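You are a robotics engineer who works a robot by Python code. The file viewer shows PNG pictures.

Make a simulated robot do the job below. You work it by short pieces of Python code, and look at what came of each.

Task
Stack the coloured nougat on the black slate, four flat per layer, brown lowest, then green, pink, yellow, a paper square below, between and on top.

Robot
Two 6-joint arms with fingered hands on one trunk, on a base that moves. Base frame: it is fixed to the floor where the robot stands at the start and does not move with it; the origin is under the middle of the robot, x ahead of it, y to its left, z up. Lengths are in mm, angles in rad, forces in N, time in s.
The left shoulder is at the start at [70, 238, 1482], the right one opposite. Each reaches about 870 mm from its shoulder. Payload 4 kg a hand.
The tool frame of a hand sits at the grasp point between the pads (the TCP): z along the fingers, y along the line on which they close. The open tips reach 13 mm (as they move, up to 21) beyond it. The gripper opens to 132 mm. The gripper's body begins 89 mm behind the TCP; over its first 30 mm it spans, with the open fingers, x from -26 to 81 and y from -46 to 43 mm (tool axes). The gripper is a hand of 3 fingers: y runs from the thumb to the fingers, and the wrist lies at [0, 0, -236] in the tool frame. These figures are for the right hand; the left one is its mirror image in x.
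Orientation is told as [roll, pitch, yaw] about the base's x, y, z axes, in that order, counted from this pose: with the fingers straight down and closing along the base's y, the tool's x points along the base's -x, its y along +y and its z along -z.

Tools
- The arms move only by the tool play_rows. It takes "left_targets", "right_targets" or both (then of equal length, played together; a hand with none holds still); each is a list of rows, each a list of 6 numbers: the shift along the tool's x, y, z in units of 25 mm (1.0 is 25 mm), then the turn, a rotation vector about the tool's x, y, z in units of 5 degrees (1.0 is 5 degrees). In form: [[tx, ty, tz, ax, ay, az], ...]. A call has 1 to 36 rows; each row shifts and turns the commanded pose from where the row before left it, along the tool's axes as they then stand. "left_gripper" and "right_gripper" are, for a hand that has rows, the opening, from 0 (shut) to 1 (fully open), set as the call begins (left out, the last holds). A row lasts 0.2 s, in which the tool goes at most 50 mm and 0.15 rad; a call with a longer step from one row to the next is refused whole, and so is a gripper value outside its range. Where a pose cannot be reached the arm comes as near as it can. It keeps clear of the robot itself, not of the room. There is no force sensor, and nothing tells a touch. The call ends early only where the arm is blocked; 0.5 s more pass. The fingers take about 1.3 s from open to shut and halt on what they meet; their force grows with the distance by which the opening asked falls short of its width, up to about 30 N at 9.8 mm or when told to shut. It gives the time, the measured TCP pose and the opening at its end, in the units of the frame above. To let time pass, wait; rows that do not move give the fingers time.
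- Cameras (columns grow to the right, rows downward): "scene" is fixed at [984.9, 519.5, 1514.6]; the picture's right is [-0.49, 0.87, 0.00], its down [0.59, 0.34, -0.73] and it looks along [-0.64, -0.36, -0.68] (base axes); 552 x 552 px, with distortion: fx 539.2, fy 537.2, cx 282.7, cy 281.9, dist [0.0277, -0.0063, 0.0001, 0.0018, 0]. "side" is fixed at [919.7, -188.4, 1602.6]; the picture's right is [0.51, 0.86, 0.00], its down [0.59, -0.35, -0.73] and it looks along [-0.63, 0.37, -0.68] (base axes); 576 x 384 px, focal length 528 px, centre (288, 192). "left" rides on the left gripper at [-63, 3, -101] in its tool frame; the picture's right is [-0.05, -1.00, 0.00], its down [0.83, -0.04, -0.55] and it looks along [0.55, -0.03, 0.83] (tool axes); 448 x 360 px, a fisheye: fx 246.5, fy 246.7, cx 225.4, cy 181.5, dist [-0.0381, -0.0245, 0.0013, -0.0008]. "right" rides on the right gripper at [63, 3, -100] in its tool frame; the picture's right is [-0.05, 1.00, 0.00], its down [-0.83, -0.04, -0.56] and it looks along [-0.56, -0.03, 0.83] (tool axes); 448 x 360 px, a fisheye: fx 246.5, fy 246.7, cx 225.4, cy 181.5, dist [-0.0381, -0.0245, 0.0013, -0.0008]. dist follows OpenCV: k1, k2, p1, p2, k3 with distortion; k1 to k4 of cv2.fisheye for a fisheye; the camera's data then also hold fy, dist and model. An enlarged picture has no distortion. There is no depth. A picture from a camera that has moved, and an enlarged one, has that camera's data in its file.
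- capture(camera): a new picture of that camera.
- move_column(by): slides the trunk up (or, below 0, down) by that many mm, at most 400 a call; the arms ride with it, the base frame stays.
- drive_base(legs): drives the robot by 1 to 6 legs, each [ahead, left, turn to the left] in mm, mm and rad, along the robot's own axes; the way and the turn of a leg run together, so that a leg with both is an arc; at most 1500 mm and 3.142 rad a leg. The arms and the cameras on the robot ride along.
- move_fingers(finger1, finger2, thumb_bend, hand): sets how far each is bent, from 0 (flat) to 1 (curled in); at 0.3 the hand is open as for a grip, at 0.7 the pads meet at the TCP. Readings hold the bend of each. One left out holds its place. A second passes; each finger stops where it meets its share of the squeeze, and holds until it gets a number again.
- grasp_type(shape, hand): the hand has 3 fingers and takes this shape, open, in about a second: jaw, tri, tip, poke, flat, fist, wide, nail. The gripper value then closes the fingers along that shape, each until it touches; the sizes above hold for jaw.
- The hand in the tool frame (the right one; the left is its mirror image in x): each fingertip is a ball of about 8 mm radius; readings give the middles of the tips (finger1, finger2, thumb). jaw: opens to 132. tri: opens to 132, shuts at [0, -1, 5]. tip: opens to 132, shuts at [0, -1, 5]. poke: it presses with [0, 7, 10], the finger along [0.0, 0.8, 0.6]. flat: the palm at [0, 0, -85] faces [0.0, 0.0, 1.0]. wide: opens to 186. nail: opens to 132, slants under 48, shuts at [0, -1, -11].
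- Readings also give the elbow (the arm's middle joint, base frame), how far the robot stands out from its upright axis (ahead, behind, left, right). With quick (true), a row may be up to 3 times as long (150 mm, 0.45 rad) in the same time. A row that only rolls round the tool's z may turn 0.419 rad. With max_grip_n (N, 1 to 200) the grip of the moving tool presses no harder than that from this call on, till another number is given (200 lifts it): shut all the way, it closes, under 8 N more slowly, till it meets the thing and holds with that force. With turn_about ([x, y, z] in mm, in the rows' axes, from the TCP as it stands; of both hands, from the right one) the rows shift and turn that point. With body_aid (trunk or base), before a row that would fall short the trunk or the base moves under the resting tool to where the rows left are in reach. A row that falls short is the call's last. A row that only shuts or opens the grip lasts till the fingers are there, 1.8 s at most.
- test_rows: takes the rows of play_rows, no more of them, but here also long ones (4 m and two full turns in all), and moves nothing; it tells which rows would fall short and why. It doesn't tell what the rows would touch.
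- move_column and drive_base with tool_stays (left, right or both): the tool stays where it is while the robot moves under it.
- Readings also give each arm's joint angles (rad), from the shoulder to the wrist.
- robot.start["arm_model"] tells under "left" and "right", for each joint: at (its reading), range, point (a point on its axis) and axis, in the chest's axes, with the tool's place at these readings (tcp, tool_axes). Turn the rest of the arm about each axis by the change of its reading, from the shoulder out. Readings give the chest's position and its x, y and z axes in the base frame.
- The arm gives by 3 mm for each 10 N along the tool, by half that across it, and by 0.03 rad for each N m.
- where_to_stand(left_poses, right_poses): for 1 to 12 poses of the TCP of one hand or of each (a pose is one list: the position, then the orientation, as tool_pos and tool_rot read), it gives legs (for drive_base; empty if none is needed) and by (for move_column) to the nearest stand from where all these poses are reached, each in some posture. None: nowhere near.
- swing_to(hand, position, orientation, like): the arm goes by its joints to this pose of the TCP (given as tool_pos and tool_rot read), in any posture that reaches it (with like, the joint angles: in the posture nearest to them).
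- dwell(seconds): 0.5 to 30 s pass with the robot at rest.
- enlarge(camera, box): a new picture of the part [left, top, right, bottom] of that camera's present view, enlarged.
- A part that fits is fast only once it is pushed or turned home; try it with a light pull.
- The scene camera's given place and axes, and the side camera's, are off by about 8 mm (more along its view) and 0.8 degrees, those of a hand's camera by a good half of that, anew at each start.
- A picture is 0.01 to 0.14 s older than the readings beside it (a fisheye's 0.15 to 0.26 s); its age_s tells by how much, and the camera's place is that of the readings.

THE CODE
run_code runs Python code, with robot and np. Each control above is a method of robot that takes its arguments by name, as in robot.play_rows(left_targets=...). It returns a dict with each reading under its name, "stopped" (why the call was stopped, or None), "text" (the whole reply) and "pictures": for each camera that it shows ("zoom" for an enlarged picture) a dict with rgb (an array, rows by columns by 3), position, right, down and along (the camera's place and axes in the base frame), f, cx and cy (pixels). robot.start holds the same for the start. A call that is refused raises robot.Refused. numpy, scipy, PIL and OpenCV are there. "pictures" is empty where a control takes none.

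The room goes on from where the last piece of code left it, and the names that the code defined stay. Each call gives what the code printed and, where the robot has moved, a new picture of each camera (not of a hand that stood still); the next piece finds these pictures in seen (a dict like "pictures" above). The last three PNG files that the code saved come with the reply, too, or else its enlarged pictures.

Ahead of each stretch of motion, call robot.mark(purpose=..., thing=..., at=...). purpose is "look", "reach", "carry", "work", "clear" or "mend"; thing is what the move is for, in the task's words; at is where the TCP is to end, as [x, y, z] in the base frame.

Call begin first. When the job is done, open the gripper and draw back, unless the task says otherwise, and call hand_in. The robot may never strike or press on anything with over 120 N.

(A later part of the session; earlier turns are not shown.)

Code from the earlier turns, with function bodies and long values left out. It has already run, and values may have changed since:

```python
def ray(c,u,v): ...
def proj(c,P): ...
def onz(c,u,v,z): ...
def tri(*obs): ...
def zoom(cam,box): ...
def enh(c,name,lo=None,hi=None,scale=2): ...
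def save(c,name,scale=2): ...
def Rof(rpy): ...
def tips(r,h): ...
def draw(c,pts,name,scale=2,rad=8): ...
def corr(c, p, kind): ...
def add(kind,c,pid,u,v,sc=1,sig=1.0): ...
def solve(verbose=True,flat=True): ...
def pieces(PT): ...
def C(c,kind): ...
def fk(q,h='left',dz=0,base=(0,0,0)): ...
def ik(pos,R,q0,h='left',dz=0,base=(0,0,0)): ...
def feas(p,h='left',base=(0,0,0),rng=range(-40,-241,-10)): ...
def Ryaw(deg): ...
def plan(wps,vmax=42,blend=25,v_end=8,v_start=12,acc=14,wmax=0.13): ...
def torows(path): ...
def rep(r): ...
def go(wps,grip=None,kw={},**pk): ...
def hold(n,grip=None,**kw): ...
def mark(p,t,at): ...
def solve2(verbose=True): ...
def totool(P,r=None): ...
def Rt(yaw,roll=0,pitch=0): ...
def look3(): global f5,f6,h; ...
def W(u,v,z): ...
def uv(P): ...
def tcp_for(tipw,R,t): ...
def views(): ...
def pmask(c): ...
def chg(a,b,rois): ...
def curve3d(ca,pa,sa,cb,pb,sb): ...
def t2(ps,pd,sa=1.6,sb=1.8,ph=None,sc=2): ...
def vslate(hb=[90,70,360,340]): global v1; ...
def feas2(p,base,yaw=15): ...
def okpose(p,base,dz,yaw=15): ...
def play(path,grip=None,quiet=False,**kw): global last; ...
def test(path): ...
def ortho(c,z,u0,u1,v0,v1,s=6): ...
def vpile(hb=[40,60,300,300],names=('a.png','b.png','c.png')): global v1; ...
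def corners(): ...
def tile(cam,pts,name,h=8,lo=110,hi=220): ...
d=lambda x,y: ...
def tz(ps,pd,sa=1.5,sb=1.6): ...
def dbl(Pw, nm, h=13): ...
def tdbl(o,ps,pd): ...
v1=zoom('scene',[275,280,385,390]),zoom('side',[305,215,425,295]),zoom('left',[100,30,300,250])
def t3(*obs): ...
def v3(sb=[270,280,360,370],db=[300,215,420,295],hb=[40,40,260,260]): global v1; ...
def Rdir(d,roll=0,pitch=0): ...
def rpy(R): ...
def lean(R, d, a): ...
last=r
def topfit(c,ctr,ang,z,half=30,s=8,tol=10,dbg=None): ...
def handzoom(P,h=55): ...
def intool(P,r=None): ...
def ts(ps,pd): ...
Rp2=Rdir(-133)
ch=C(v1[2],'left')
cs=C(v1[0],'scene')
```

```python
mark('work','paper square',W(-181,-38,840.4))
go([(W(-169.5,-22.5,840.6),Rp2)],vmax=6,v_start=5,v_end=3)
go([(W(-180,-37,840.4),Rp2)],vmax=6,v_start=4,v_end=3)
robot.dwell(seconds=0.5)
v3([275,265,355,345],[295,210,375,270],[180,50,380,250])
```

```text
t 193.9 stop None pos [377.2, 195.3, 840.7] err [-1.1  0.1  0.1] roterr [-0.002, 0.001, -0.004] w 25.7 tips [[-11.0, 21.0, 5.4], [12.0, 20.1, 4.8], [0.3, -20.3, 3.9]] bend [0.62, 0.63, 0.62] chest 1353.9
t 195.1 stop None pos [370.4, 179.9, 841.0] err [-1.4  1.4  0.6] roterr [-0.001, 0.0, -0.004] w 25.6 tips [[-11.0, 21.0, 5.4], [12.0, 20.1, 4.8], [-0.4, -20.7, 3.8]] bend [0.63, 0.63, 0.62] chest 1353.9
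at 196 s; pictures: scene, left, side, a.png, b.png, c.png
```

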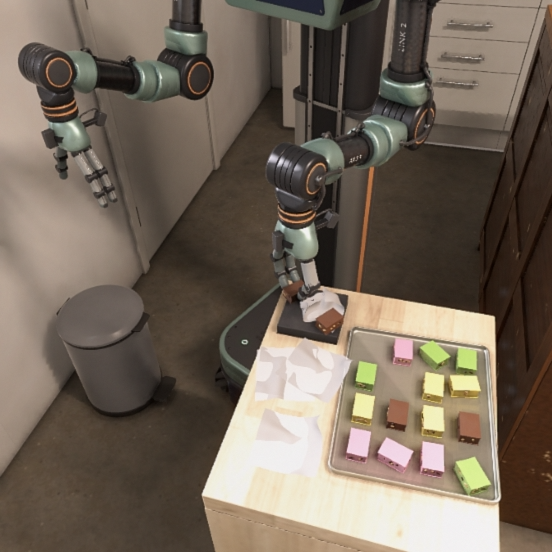

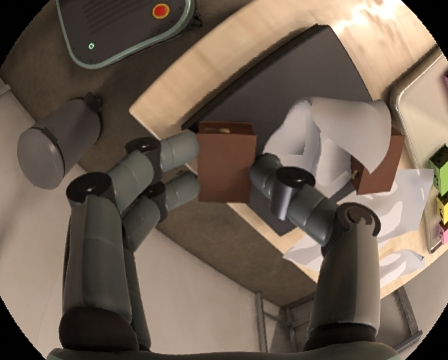

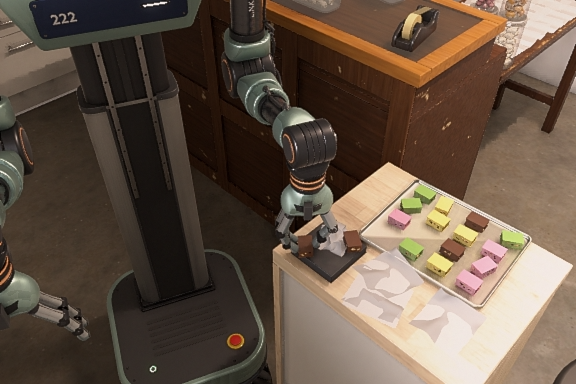

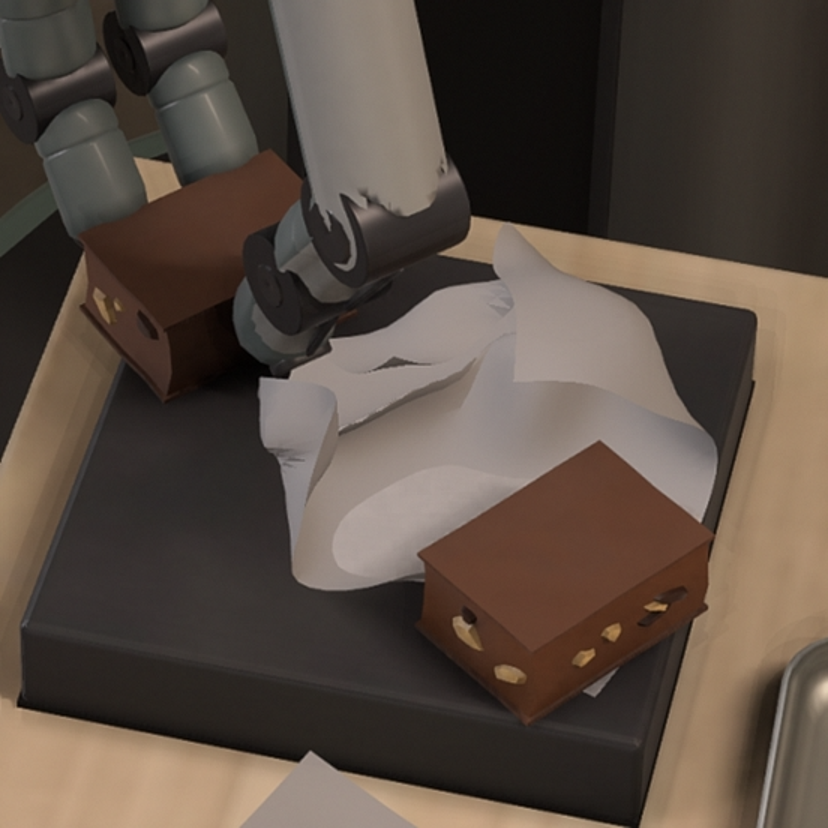

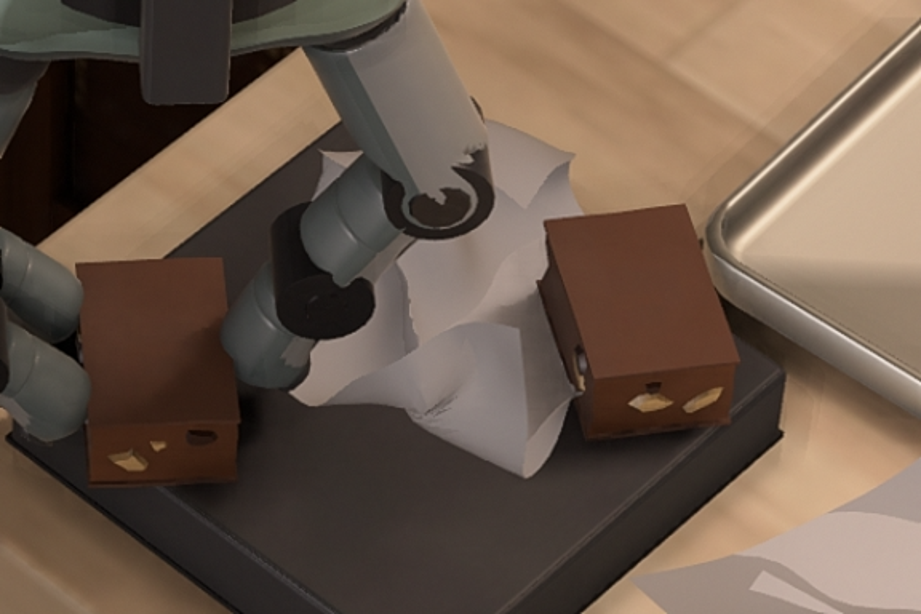

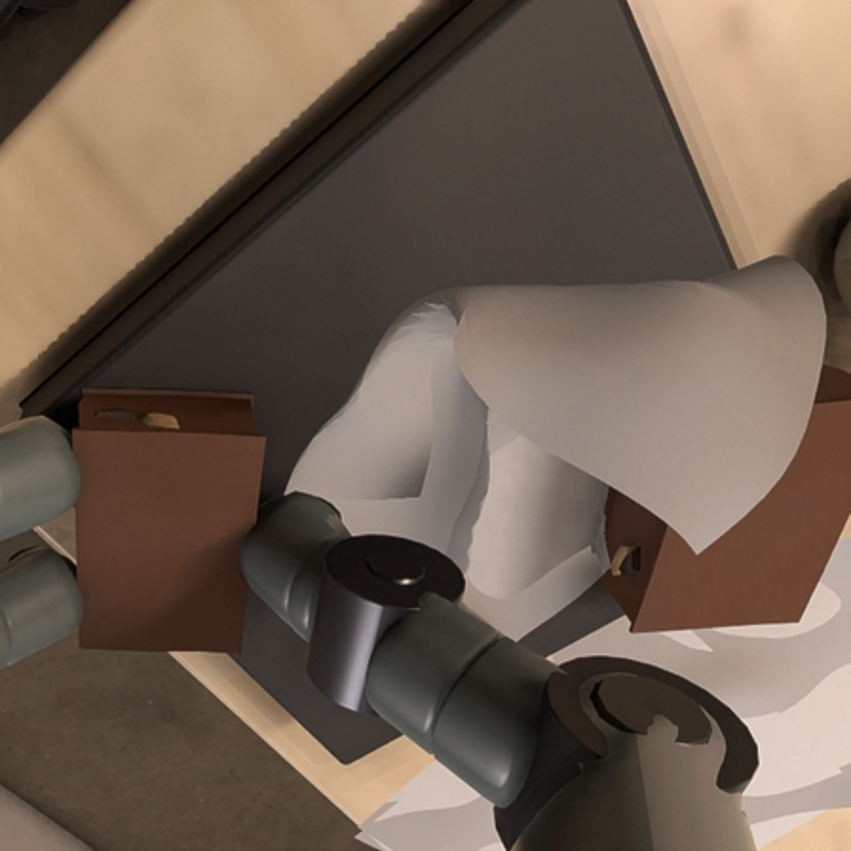

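```python
v3([295,285,350,340],[310,220,365,260],[235,85,355,205])
enh(v1[0],'a.png',60,190,1.5);enh(v1[1],'b.png',60,190,1.6);enh(v1[2],'c.png',70,200,1.9)
print(uv(last['left_tool_pos']))
```

```text
[-181.   -35.3  841. ]
at 196 s; pictures: a.png, b.png, c.png
```

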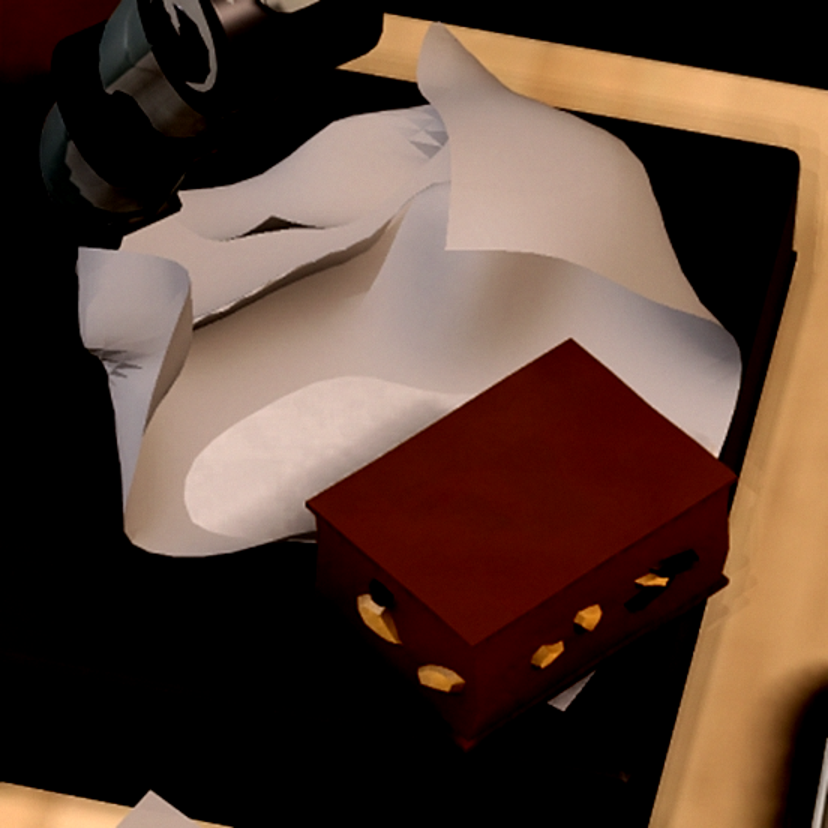

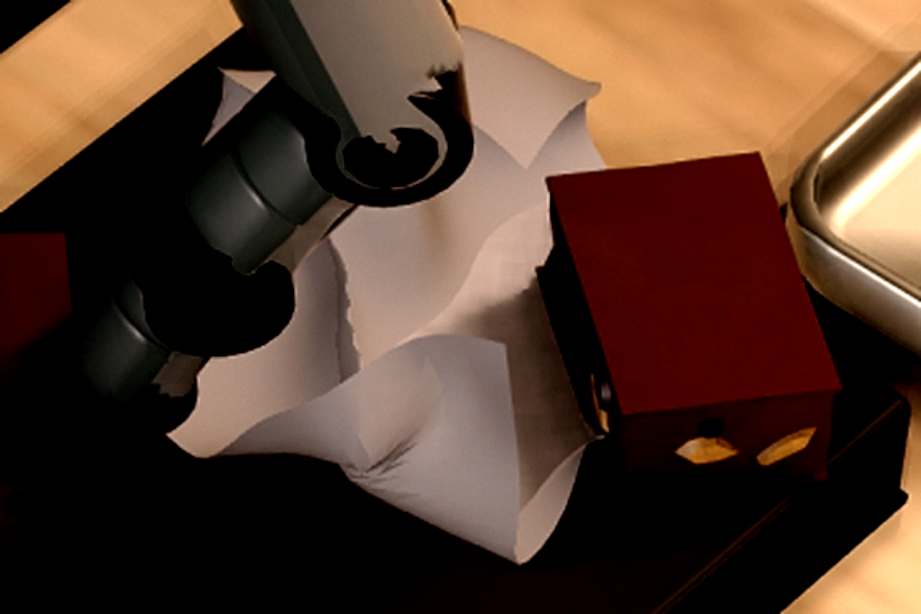

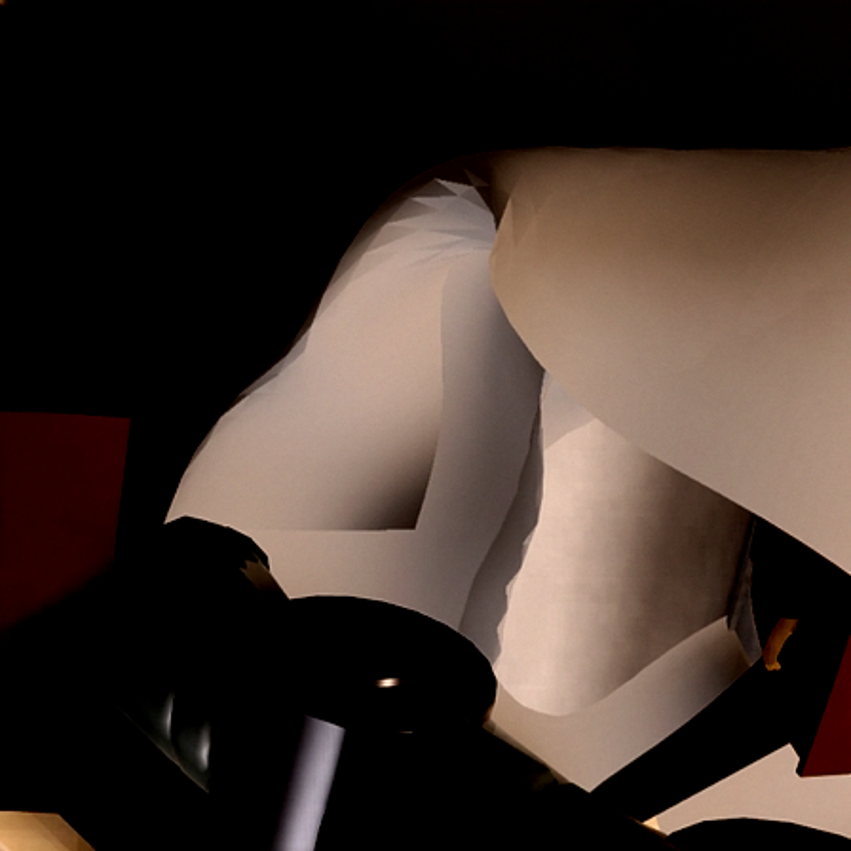

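```python
for n,a,b,c in [('roofcorner',(447,248),(527,170),None),('rooftop',(437,22),None,(492,255)),('dogcorner',(272,217),None,(415,528)),('ridgeR',(193,325),(360,370),None),('ridgeM',(300,280),(345,285),(525,555)),('ridgeL',(400,215),None,(543,375)),('dogfoldR',(122,240),(170,437),None),('dogfoldN',(425,105),(222,70),(440,178)),('A',(127,535),(520,562),None),('kink',(100,360),(360,478),None),('wallcorner',(190,275),(505,345),None),('wall2',(80,247),(420,338),None),('hook',(740,360),(598,88),None)]:
    print(n,end=' ');q=t2(a,b,1.5,1.6,c,1.9);print('    out',round(-0.68*q[0]-0.733*q[1],1),'along',round(-0.733*q[0]+0.68*q[1],1))
cs=C(v1[0],'scene')
for p in [(570,339),(735,477),(470,645),(307,503)]: print('P1',uv(onz(cs,p[0]/1.5,p[1]/1.5,838.3)))
for p in [(185,490),(230,425),(340,377),(440,393),(563,710)]: print(p,uv(onz(cs,p[0]/1.5,p[1]/1.5,823)))
```

```text
roofcorner [-143.5   22.6  856.8] [np.float64(0.2), np.float64(0.2)]
    out 81.0 along 120.6
rooftop [-185.1   11.7  851.3] [np.float64(1.0), np.float64(1.0)]
    out 117.3 along 143.6
dogcorner [-162.3   -2.5  837.9] [np.float64(1.2), np.float64(1.2)]
    out 112.2 along 117.3
ridgeR [-144.2   -5.6  838.9] [np.float64(1.7), np.float64(1.7)]
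    out 102.1 along 101.9
ridgeM [-154.7    3.4  838.8] [np.float64(1.9), np.float64(1.9), np.float64(1.4)]
    out 102.7 along 115.7
ridgeL [-167.    11.7  837. ] [np.float64(1.1), np.float64(1.1)]
    out 105.0 along 130.4
dogfoldR [-163.2  -20.   827. ] [np.float64(1.3), np.float64(1.3)]
    out 125.7 along 106.0
dogfoldN [-186.2   13.4  842.3] [np.float64(4.2), np.float64(5.0), np.float64(2.3)]
    out 116.8 along 145.6
A [-116.6   -7.4  829.7] [np.float64(0.1), np.float64(0.1)]
    out 84.7 along 80.5
kink [-136.1  -15.4  836.4] [np.float64(0.3), np.float64(0.3)]
    out 103.8 along 89.2
wallcorner [-125.7   -3.5  861.6] [np.float64(1.6), np.float64(1.6)]
    out 88.1 along 89.8
wall2 [-128.3  -14.9  864.9] [np.float64(1.9), np.float64(1.9)]
    out 98.2 along 83.9
hook [-157.    55.2  835.1] [np.float64(0.9), np.float64(0.9)]
    out 66.3 along 152.6
P1 [-151.2   36.   838.3]
P1 [-134.7   58.2  838.3]
P1 [-102.5   34.8  838.3]
P1 [-118.8   12.8  838.3]
(185, 490) [-131.3   -4.   823. ]
(230, 425) [-142.6   -1.4  823. ]
(340, 377) [-153.3    9.2  823. ]
(440, 393) [-153.7   20.9  823. ]
(563, 710) [-109.3   44.5  823. ]
at 196 s; pictures: none, as the robot has not moved
```

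```python
def oa(q): return np.array([-0.68*q[0]-0.733*q[1],-0.733*q[0]+0.68*q[1],q[2]]).round(1)
def WO(o,a,z): return W(-0.68*o-0.733*a,-0.733*o+0.68*a,z)
for a,b in [((80,247),(505,345)),((190,275),(420,338)),((170,258),(440,335)),((190,320),(380,360)),((145,430),(518,480))]:
    print(oa(t2(a,b,1.5,1.6,None,1.9)))
v3([297,296,317,326],[333,236,357,258],[260,160,340,260])
enh(v1[0],'a.png',60,190,1.5);enh(v1[1],'b.png',60,190,1.6)
```

```text
[-117.8  -13.2  873.3] [np.float64(0.1), np.float64(0.1)]
[ 89.8  77.4 873.3]
[-136.6   -5.   852.8] [np.float64(0.2), np.float64(0.2)]
[ 96.5  96.7 852.8]
[-132.6   -6.7  858.5] [np.float64(0.2), np.float64(0.2)]
[ 95.   92.6 858.5]
[-141.4   -5.3  842.7] [np.float64(1.8), np.float64(1.8)]
[100.  100.1 842.7]
[-119.2   -6.5  843.4] [np.float64(0.9), np.float64(0.9)]
[ 85.8  83.  843.4]
at 196 s; pictures: c.png, a.png, b.png
```

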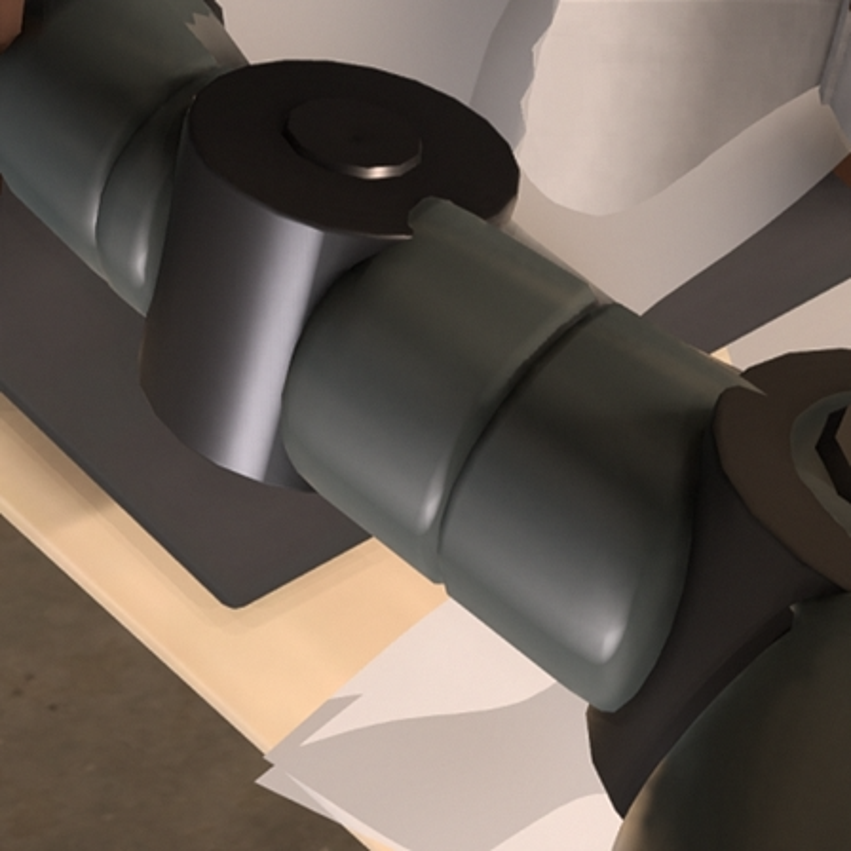

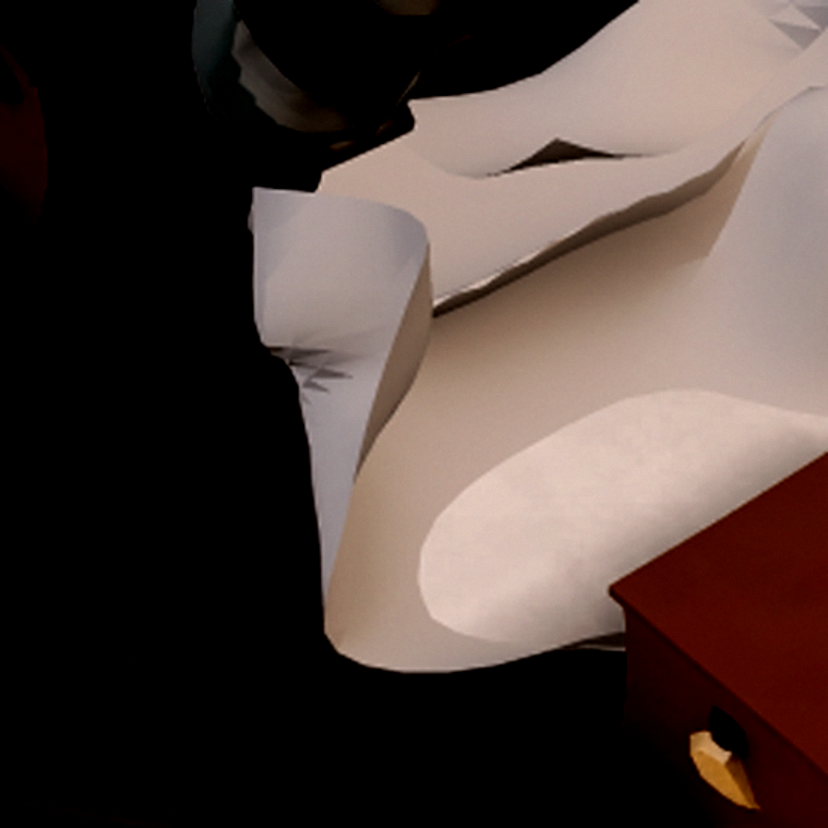

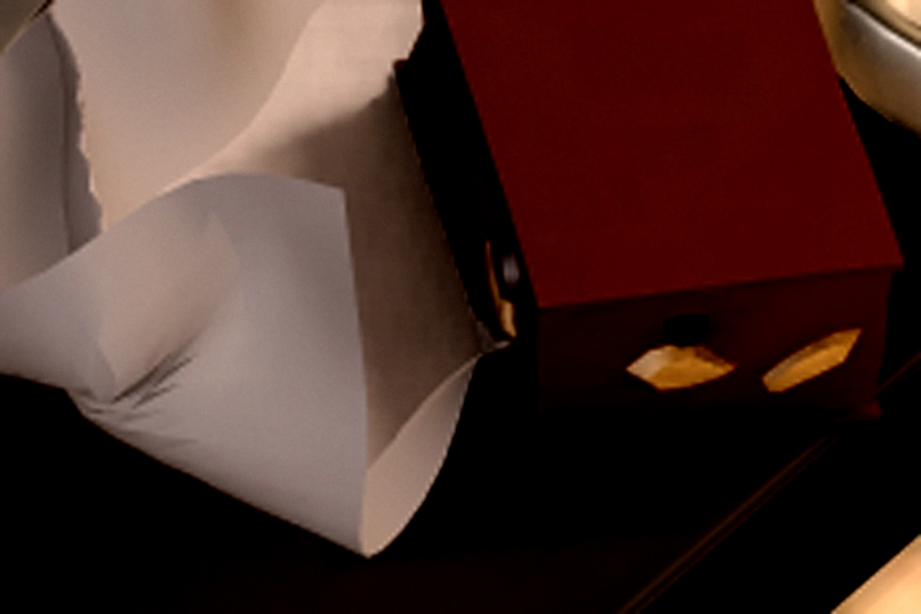

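```python
mark('work','paper square',W(-135,-23,841))
wp=[(WO(147,111,862),Rp2),(WO(125,120,884),Rp2),(WO(105,122,880),Rp2),(WO(103,119,870),Rp2),(WO(103,108,862),Rp2),(WO(105,98,856),Rp2)]
go(wp,vmax=14,v_start=8,v_end=4,blend=8)
robot.dwell(seconds=0.5)
v3([275,270,355,350],[300,215,380,275],[140,50,340,250])
```

```text
t 198.6 stop None pos [400.2, 213.8, 855.4] err [-0.4  0.1 -0.6] roterr [-0.002, 0.001, -0.004] w 25.6 tips [[-11.0, 21.0, 5.4], [12.0, 20.1, 4.8], [-0.4, -20.7, 3.8]] bend [0.62, 0.63, 0.62] chest 1353.9
at 199 s; pictures: scene, left, side, a.png, b.png, c.png
```

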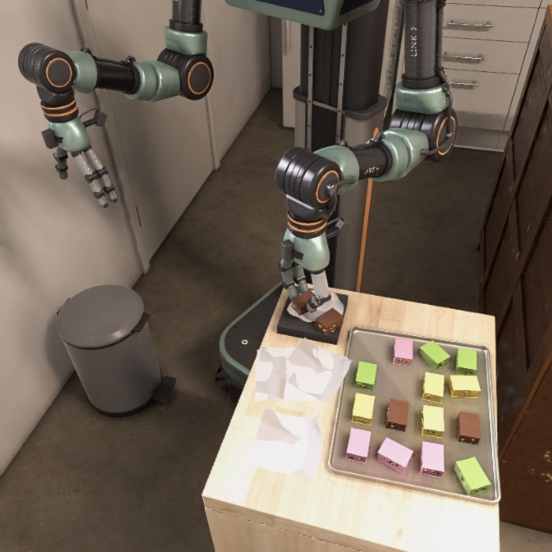

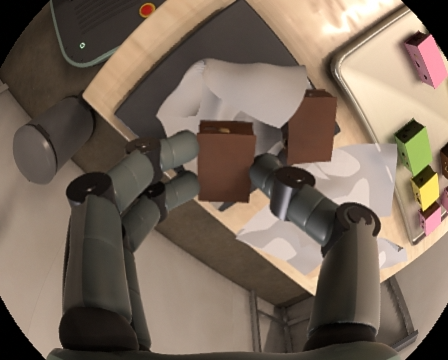

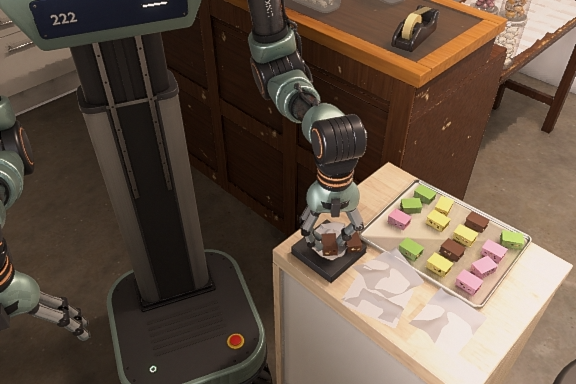

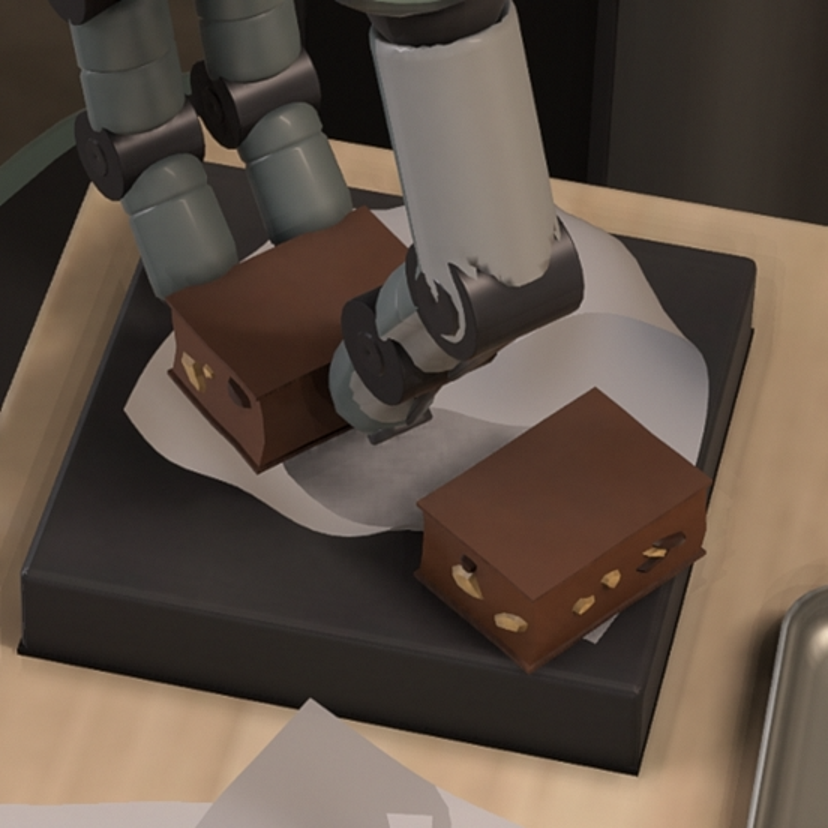

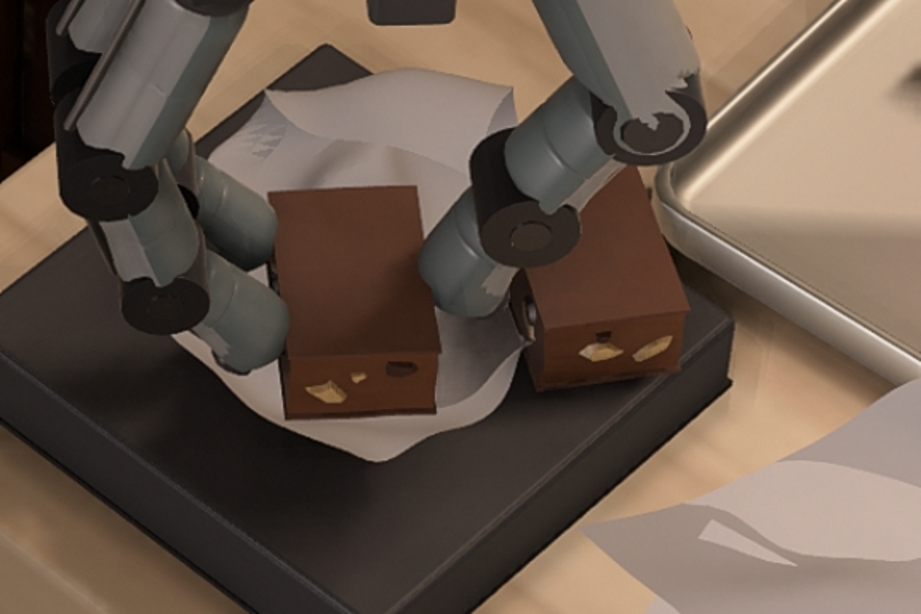

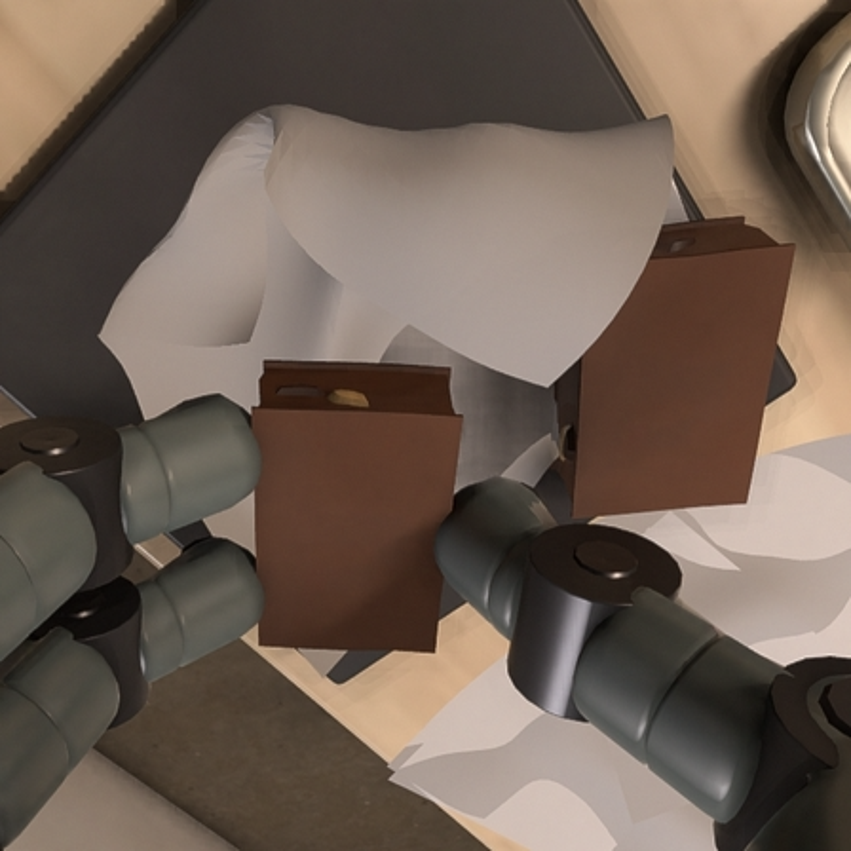

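```python
print(oa(t2((125,410),(380,461),1.5,1.6,None,1.9)))
print(oa(t2(None,(265,90),1.5,1.6,(280,105),1.9)));print(oa(t2(None,(512,87),1.5,1.6,(668,116),1.9)))
Rsq=Rdir(-90)
wp=[(WO(108,92,849),Rdir(-128)),(W(-139,-21,844.5),Rdir(-110))]
go(wp,vmax=8,v_start=5,v_end=4,blend=5,wmax=0.1)
robot.dwell(seconds=0.5)
v3([275,270,355,350],[300,215,380,275],[140,50,340,250])
```

```text
[-116.1  -36.5  847.5] [np.float64(1.6), np.float64(1.6)]
[105.7  60.3 847.5]
[-190.2   16.7  845.9] [np.float64(0.6), np.float64(0.6)]
[117.1 150.8 845.9]
[-159.1   51.2  843.9] [np.float64(0.6), np.float64(0.6)]
[ 70.7 151.4 843.9]
t 200.4 stop None pos [407.1, 204.1, 844.3] err [-0.3 -0.3 -0.2] roterr [0.004, -0.0, 0.002] w 25.6 tips [[-11.0, 21.0, 5.4], [12.0, 20.1, 4.8], [-0.4, -20.7, 3.8]] bend [0.62, 0.63, 0.62] chest 1353.9
at 201 s; pictures: scene, left, side, a.png, b.png, c.png
```

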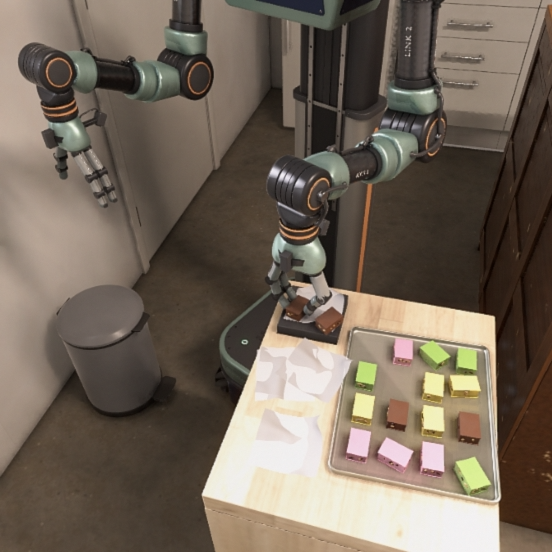

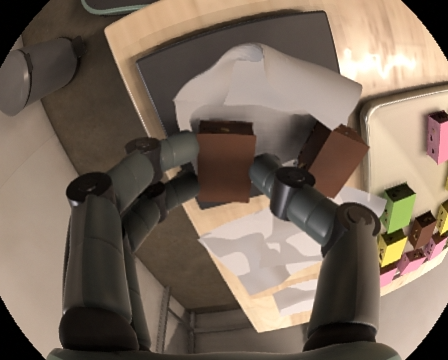

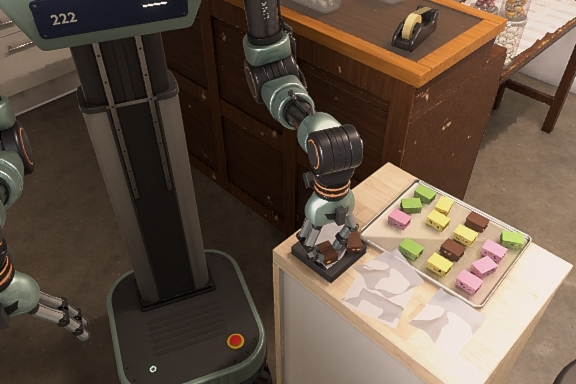

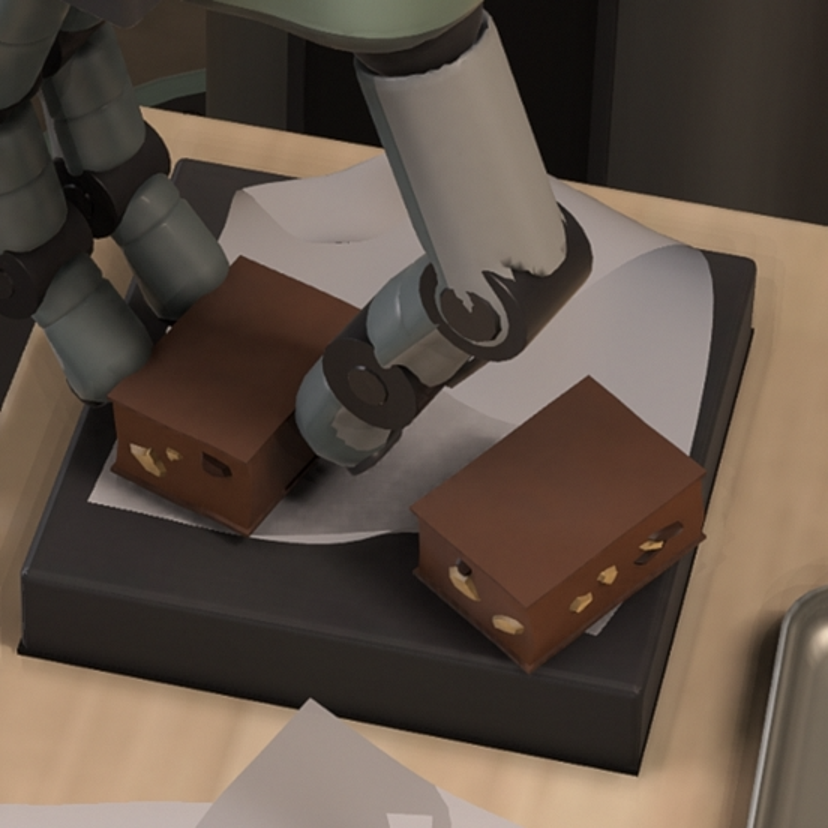

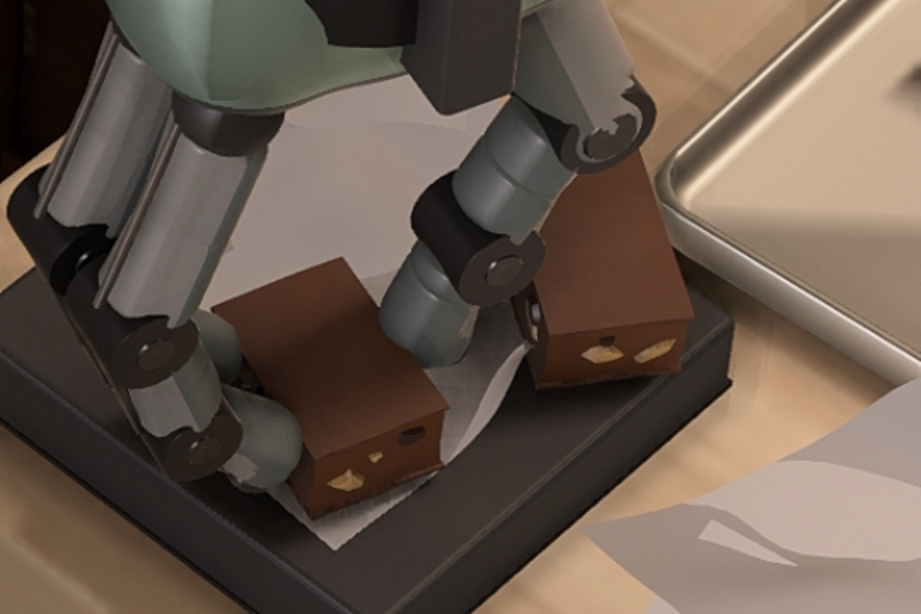

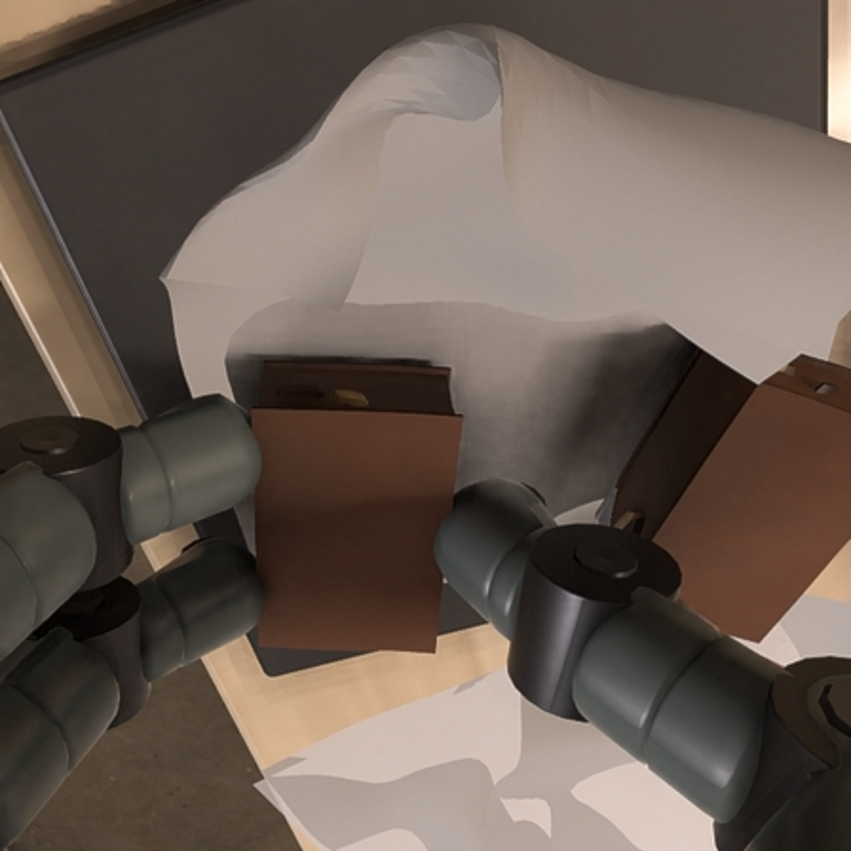

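```python
t2((88,501),(335,549),1.5,1.6,None,1.9)
cs=C(v1[0],'scene');ch=C(v1[2],'left')
for p in [(88,501),(245,535),(300,543),(400,531),(597,636),(585,631),(620,605),(113,455),(692,455)]: print(p,uv(onz(cs,p[0]/1.5,p[1]/1.5,822)))
for n,a,b,c in [('dogfoldR',(243,190),None,(162,277)),('dogcorner',(345,242),None,(345,303)),('roofcorner',None,None,None),('P1a',(588,377),None,(800,355)),('P1b',(412,508),(538,335),None),('P1c',(527,604),(692,318),None),('P1d',(704,470),None,None)]:
    if sum(x is not None for x in (a,b,c))>1: print(n,end=' ');t2(a,b,1.5,1.6,c,1.9)
for p in [(235,510),(245,545),(190,395)]: print(p,uv(onz(ch,p[0]/1.9,p[1]/1.9,823)))
for p in [(20,575),(637,690),(755,260),(178,160)]: print('slate',uv(onz(cs,p[0]/1.5,p[1]/1.5,821)))
print(uv(last['left_tool_pos']))
```

```text
[-118.7  -43.   823.5] [np.float64(0.1), np.float64(0.1)]
(88, 501) [-119.9  -43.4  822. ]
(245, 535) [-119.   -16.2  822. ]
(300, 543) [-119.6   -6.9  822. ]
(400, 531) [-126.4    8.4  822. ]
(597, 636) [-111.8   44.6  822. ]
(585, 631) [-112.3   42.5  822. ]
(620, 605) [-119.4   46.9  822. ]
(113, 455) [-131.2  -42.2  822. ]
(692, 455) [-155.5   51.9  822. ]
dogfoldR [-181.2  -32.5  839.7] [np.float64(0.1), np.float64(0.1)]
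dogcorner [-172.   -12.3  840.8] [np.float64(0.1), np.float64(0.1)]
P1a [-149.4   36.8  843.7] [np.float64(2.4), np.float64(2.4)]
P1b [-118.4   12.1  837.1] [np.float64(0.2), np.float64(0.2)]
P1c [-100.6   34.7  838.5] [np.float64(0.3), np.float64(0.3)]
(235, 510) [-140.5  -41.1  823. ]
(245, 545) [-133.7  -42.   823. ]
(190, 395) [-161.   -40.2  823. ]
slate [-101.9  -50.1  821. ]
slate [-102.9   53.1  821. ]
slate [-205.3   53.5  821. ]
slate [-204.8  -50.2  821. ]
[-139.3  -21.2  844.3]
at 201 s; pictures: none, as the robot has not moved
```

```python
mark('carry','brown nougat',W(-136,-24,839.8))
go([(W(-143,-22,843),Rsq),(W(-143,-22,839.4),Rsq)],vmax=6,v_start=4,v_end=3,blend=2,wmax=0.11)
go([(W(-135.5,-24,839.4),Rsq)],vmax=4,v_start=3,v_end=3)
robot.dwell(seconds=0.5)
v3([275,270,355,350],[300,215,380,275],[140,50,340,250]);print(uv(last['left_tool_pos']))
```

```text
t 202.5 stop None pos [403.2, 202.0, 840.2] err [-0.6 -0.4  0.8] roterr [-0.002, -0.001, -0.003] w 25.7 tips [[-11.9, 19.5, 5.3], [12.0, 20.1, 4.8], [-0.4, -20.7, 3.8]] bend [0.63, 0.63, 0.62] chest 1354.0
t 203.5 stop None pos [409.8, 202.0, 839.6] err [-1.7 -0.4  0.2] roterr [-0.002, -0.001, -0.003] w 25.6 tips [[-11.9, 19.5, 5.3], [12.0, 20.1, 4.8], [0.4, -20.2, 3.9]] bend [0.63, 0.63, 0.62] chest 1353.9
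[-137.3  -23.9  839.6]
at 204 s; pictures: scene, left, side, a.png, b.png, c.png
```

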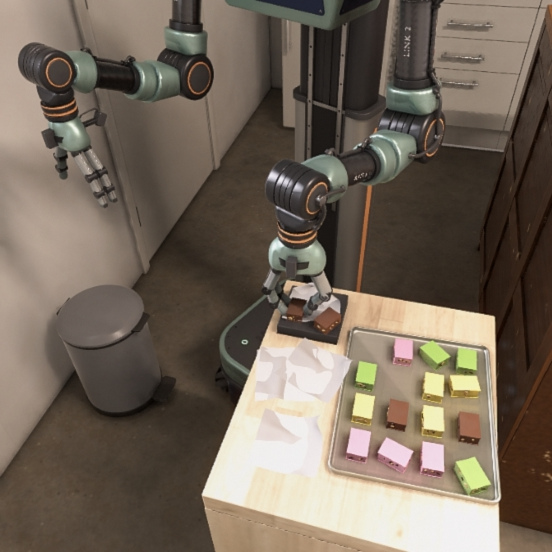

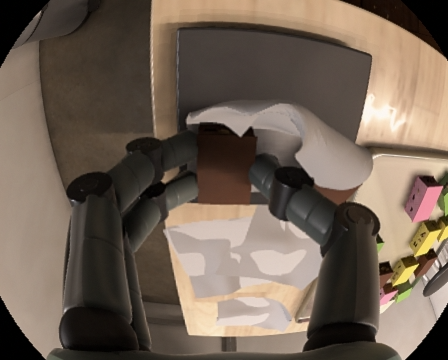

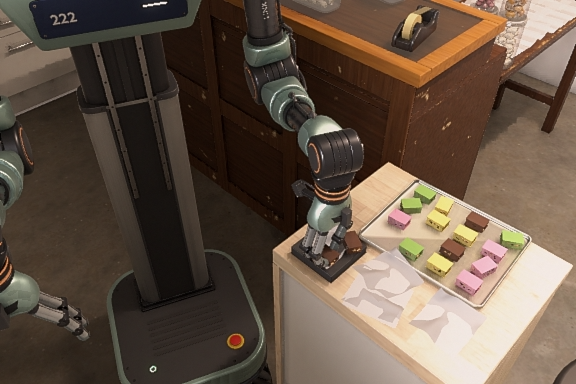

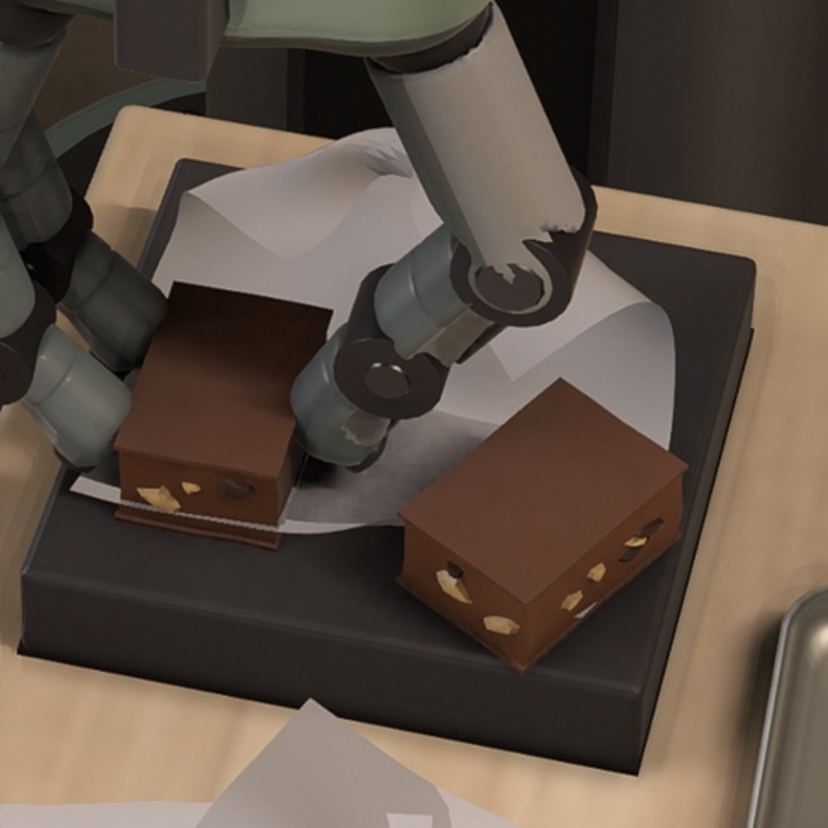

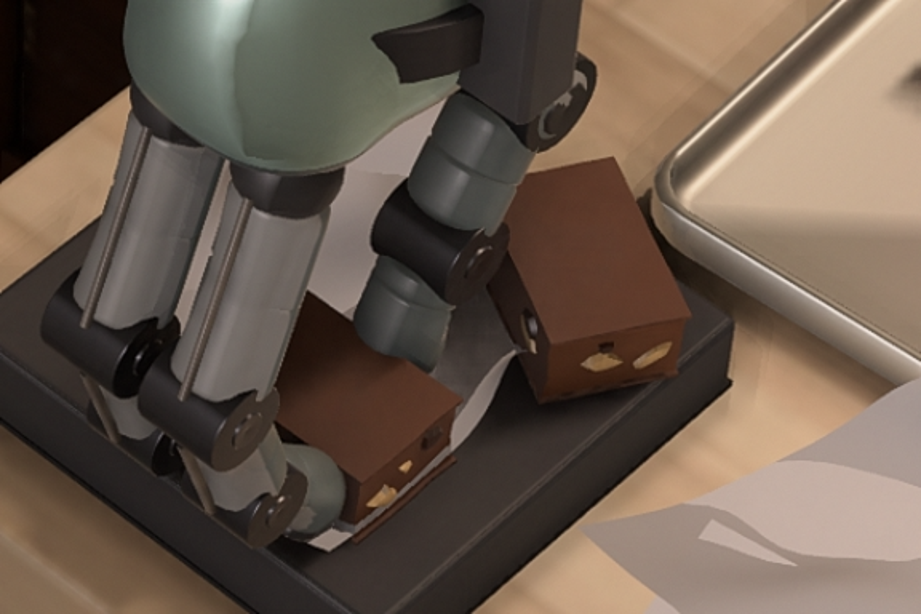

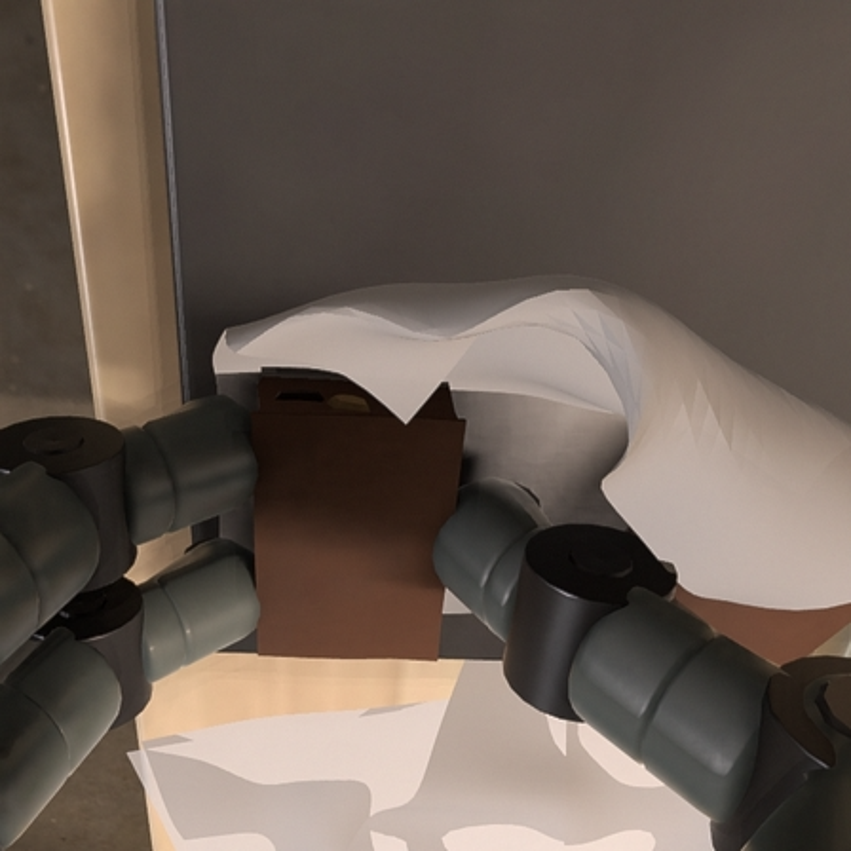

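```python
t2((70,490),(330,551),1.5,1.6,None,1.9)
cs=C(v1[0],'scene');ch=C(v1[2],'left')
for n,a,b,c in [('dogfoldR',(186,192),None,(226,328)),('dogcorner',(305,260),None,(407,422)),('neartop',(400,150),None,(590,292)),('P1a',(561,378),(506,205),None),('P1b',(398,514),(545,338),None),('P1c',(528,604),(691,318),None),('P1d',(688,466),(613,157),None),('edge',(280,530),(450,457),None),('edge2',(400,523),(520,350),None),('P2fl',(276,476),(461,400),(438,660)),('P2fr',(114,446),None,(258,655)),('P2nl',(333,311),None,(465,420))]:
    if sum(x is not None for x in (a,b,c))>1: print(n,end=' ');t2(a,b,1.5,1.6,c,1.9)
v3([278,300,338,345],[310,240,360,275],[150,100,400,300])
```

```text
[-117.6  -45.8  826.4] [np.float64(0.0), np.float64(0.0)]
dogfoldR [-169.4  -40.   848.6] [np.float64(0.6), np.float64(0.6)]
dogcorner [-159.1  -18.1  847.4] [np.float64(2.0), np.float64(2.0)]
neartop [-177.6   -4.6  858.9] [np.float64(0.3), np.float64(0.3)]
P1a [-142.9   29.8  844. ] [np.float64(2.7), np.float64(2.7)]
P1b [-115.5   10.7  839. ] [np.float64(0.8), np.float64(0.8)]
P1c [-100.9   34.8  838.2] [np.float64(0.3), np.float64(0.3)]
P1d [-135.5   54.   840.4] [np.float64(0.0), np.float64(0.0)]
edge [-119.3  -10.9  823. ] [np.float64(1.1), np.float64(1.1)]
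edge2 [-120.3   10.1  831.9] [np.float64(0.9), np.float64(0.9)]
P2fl [-117.1  -11.1  839.7] [np.float64(0.6), np.float64(0.3), np.float64(0.4)]
P2fr [-116.8  -38.3  839.9] [np.float64(0.5), np.float64(0.5)]
P2nl [-156.1  -11.2  839.8] [np.float64(0.8), np.float64(0.8)]
at 207 s; pictures: a.png, b.png, c.png
```

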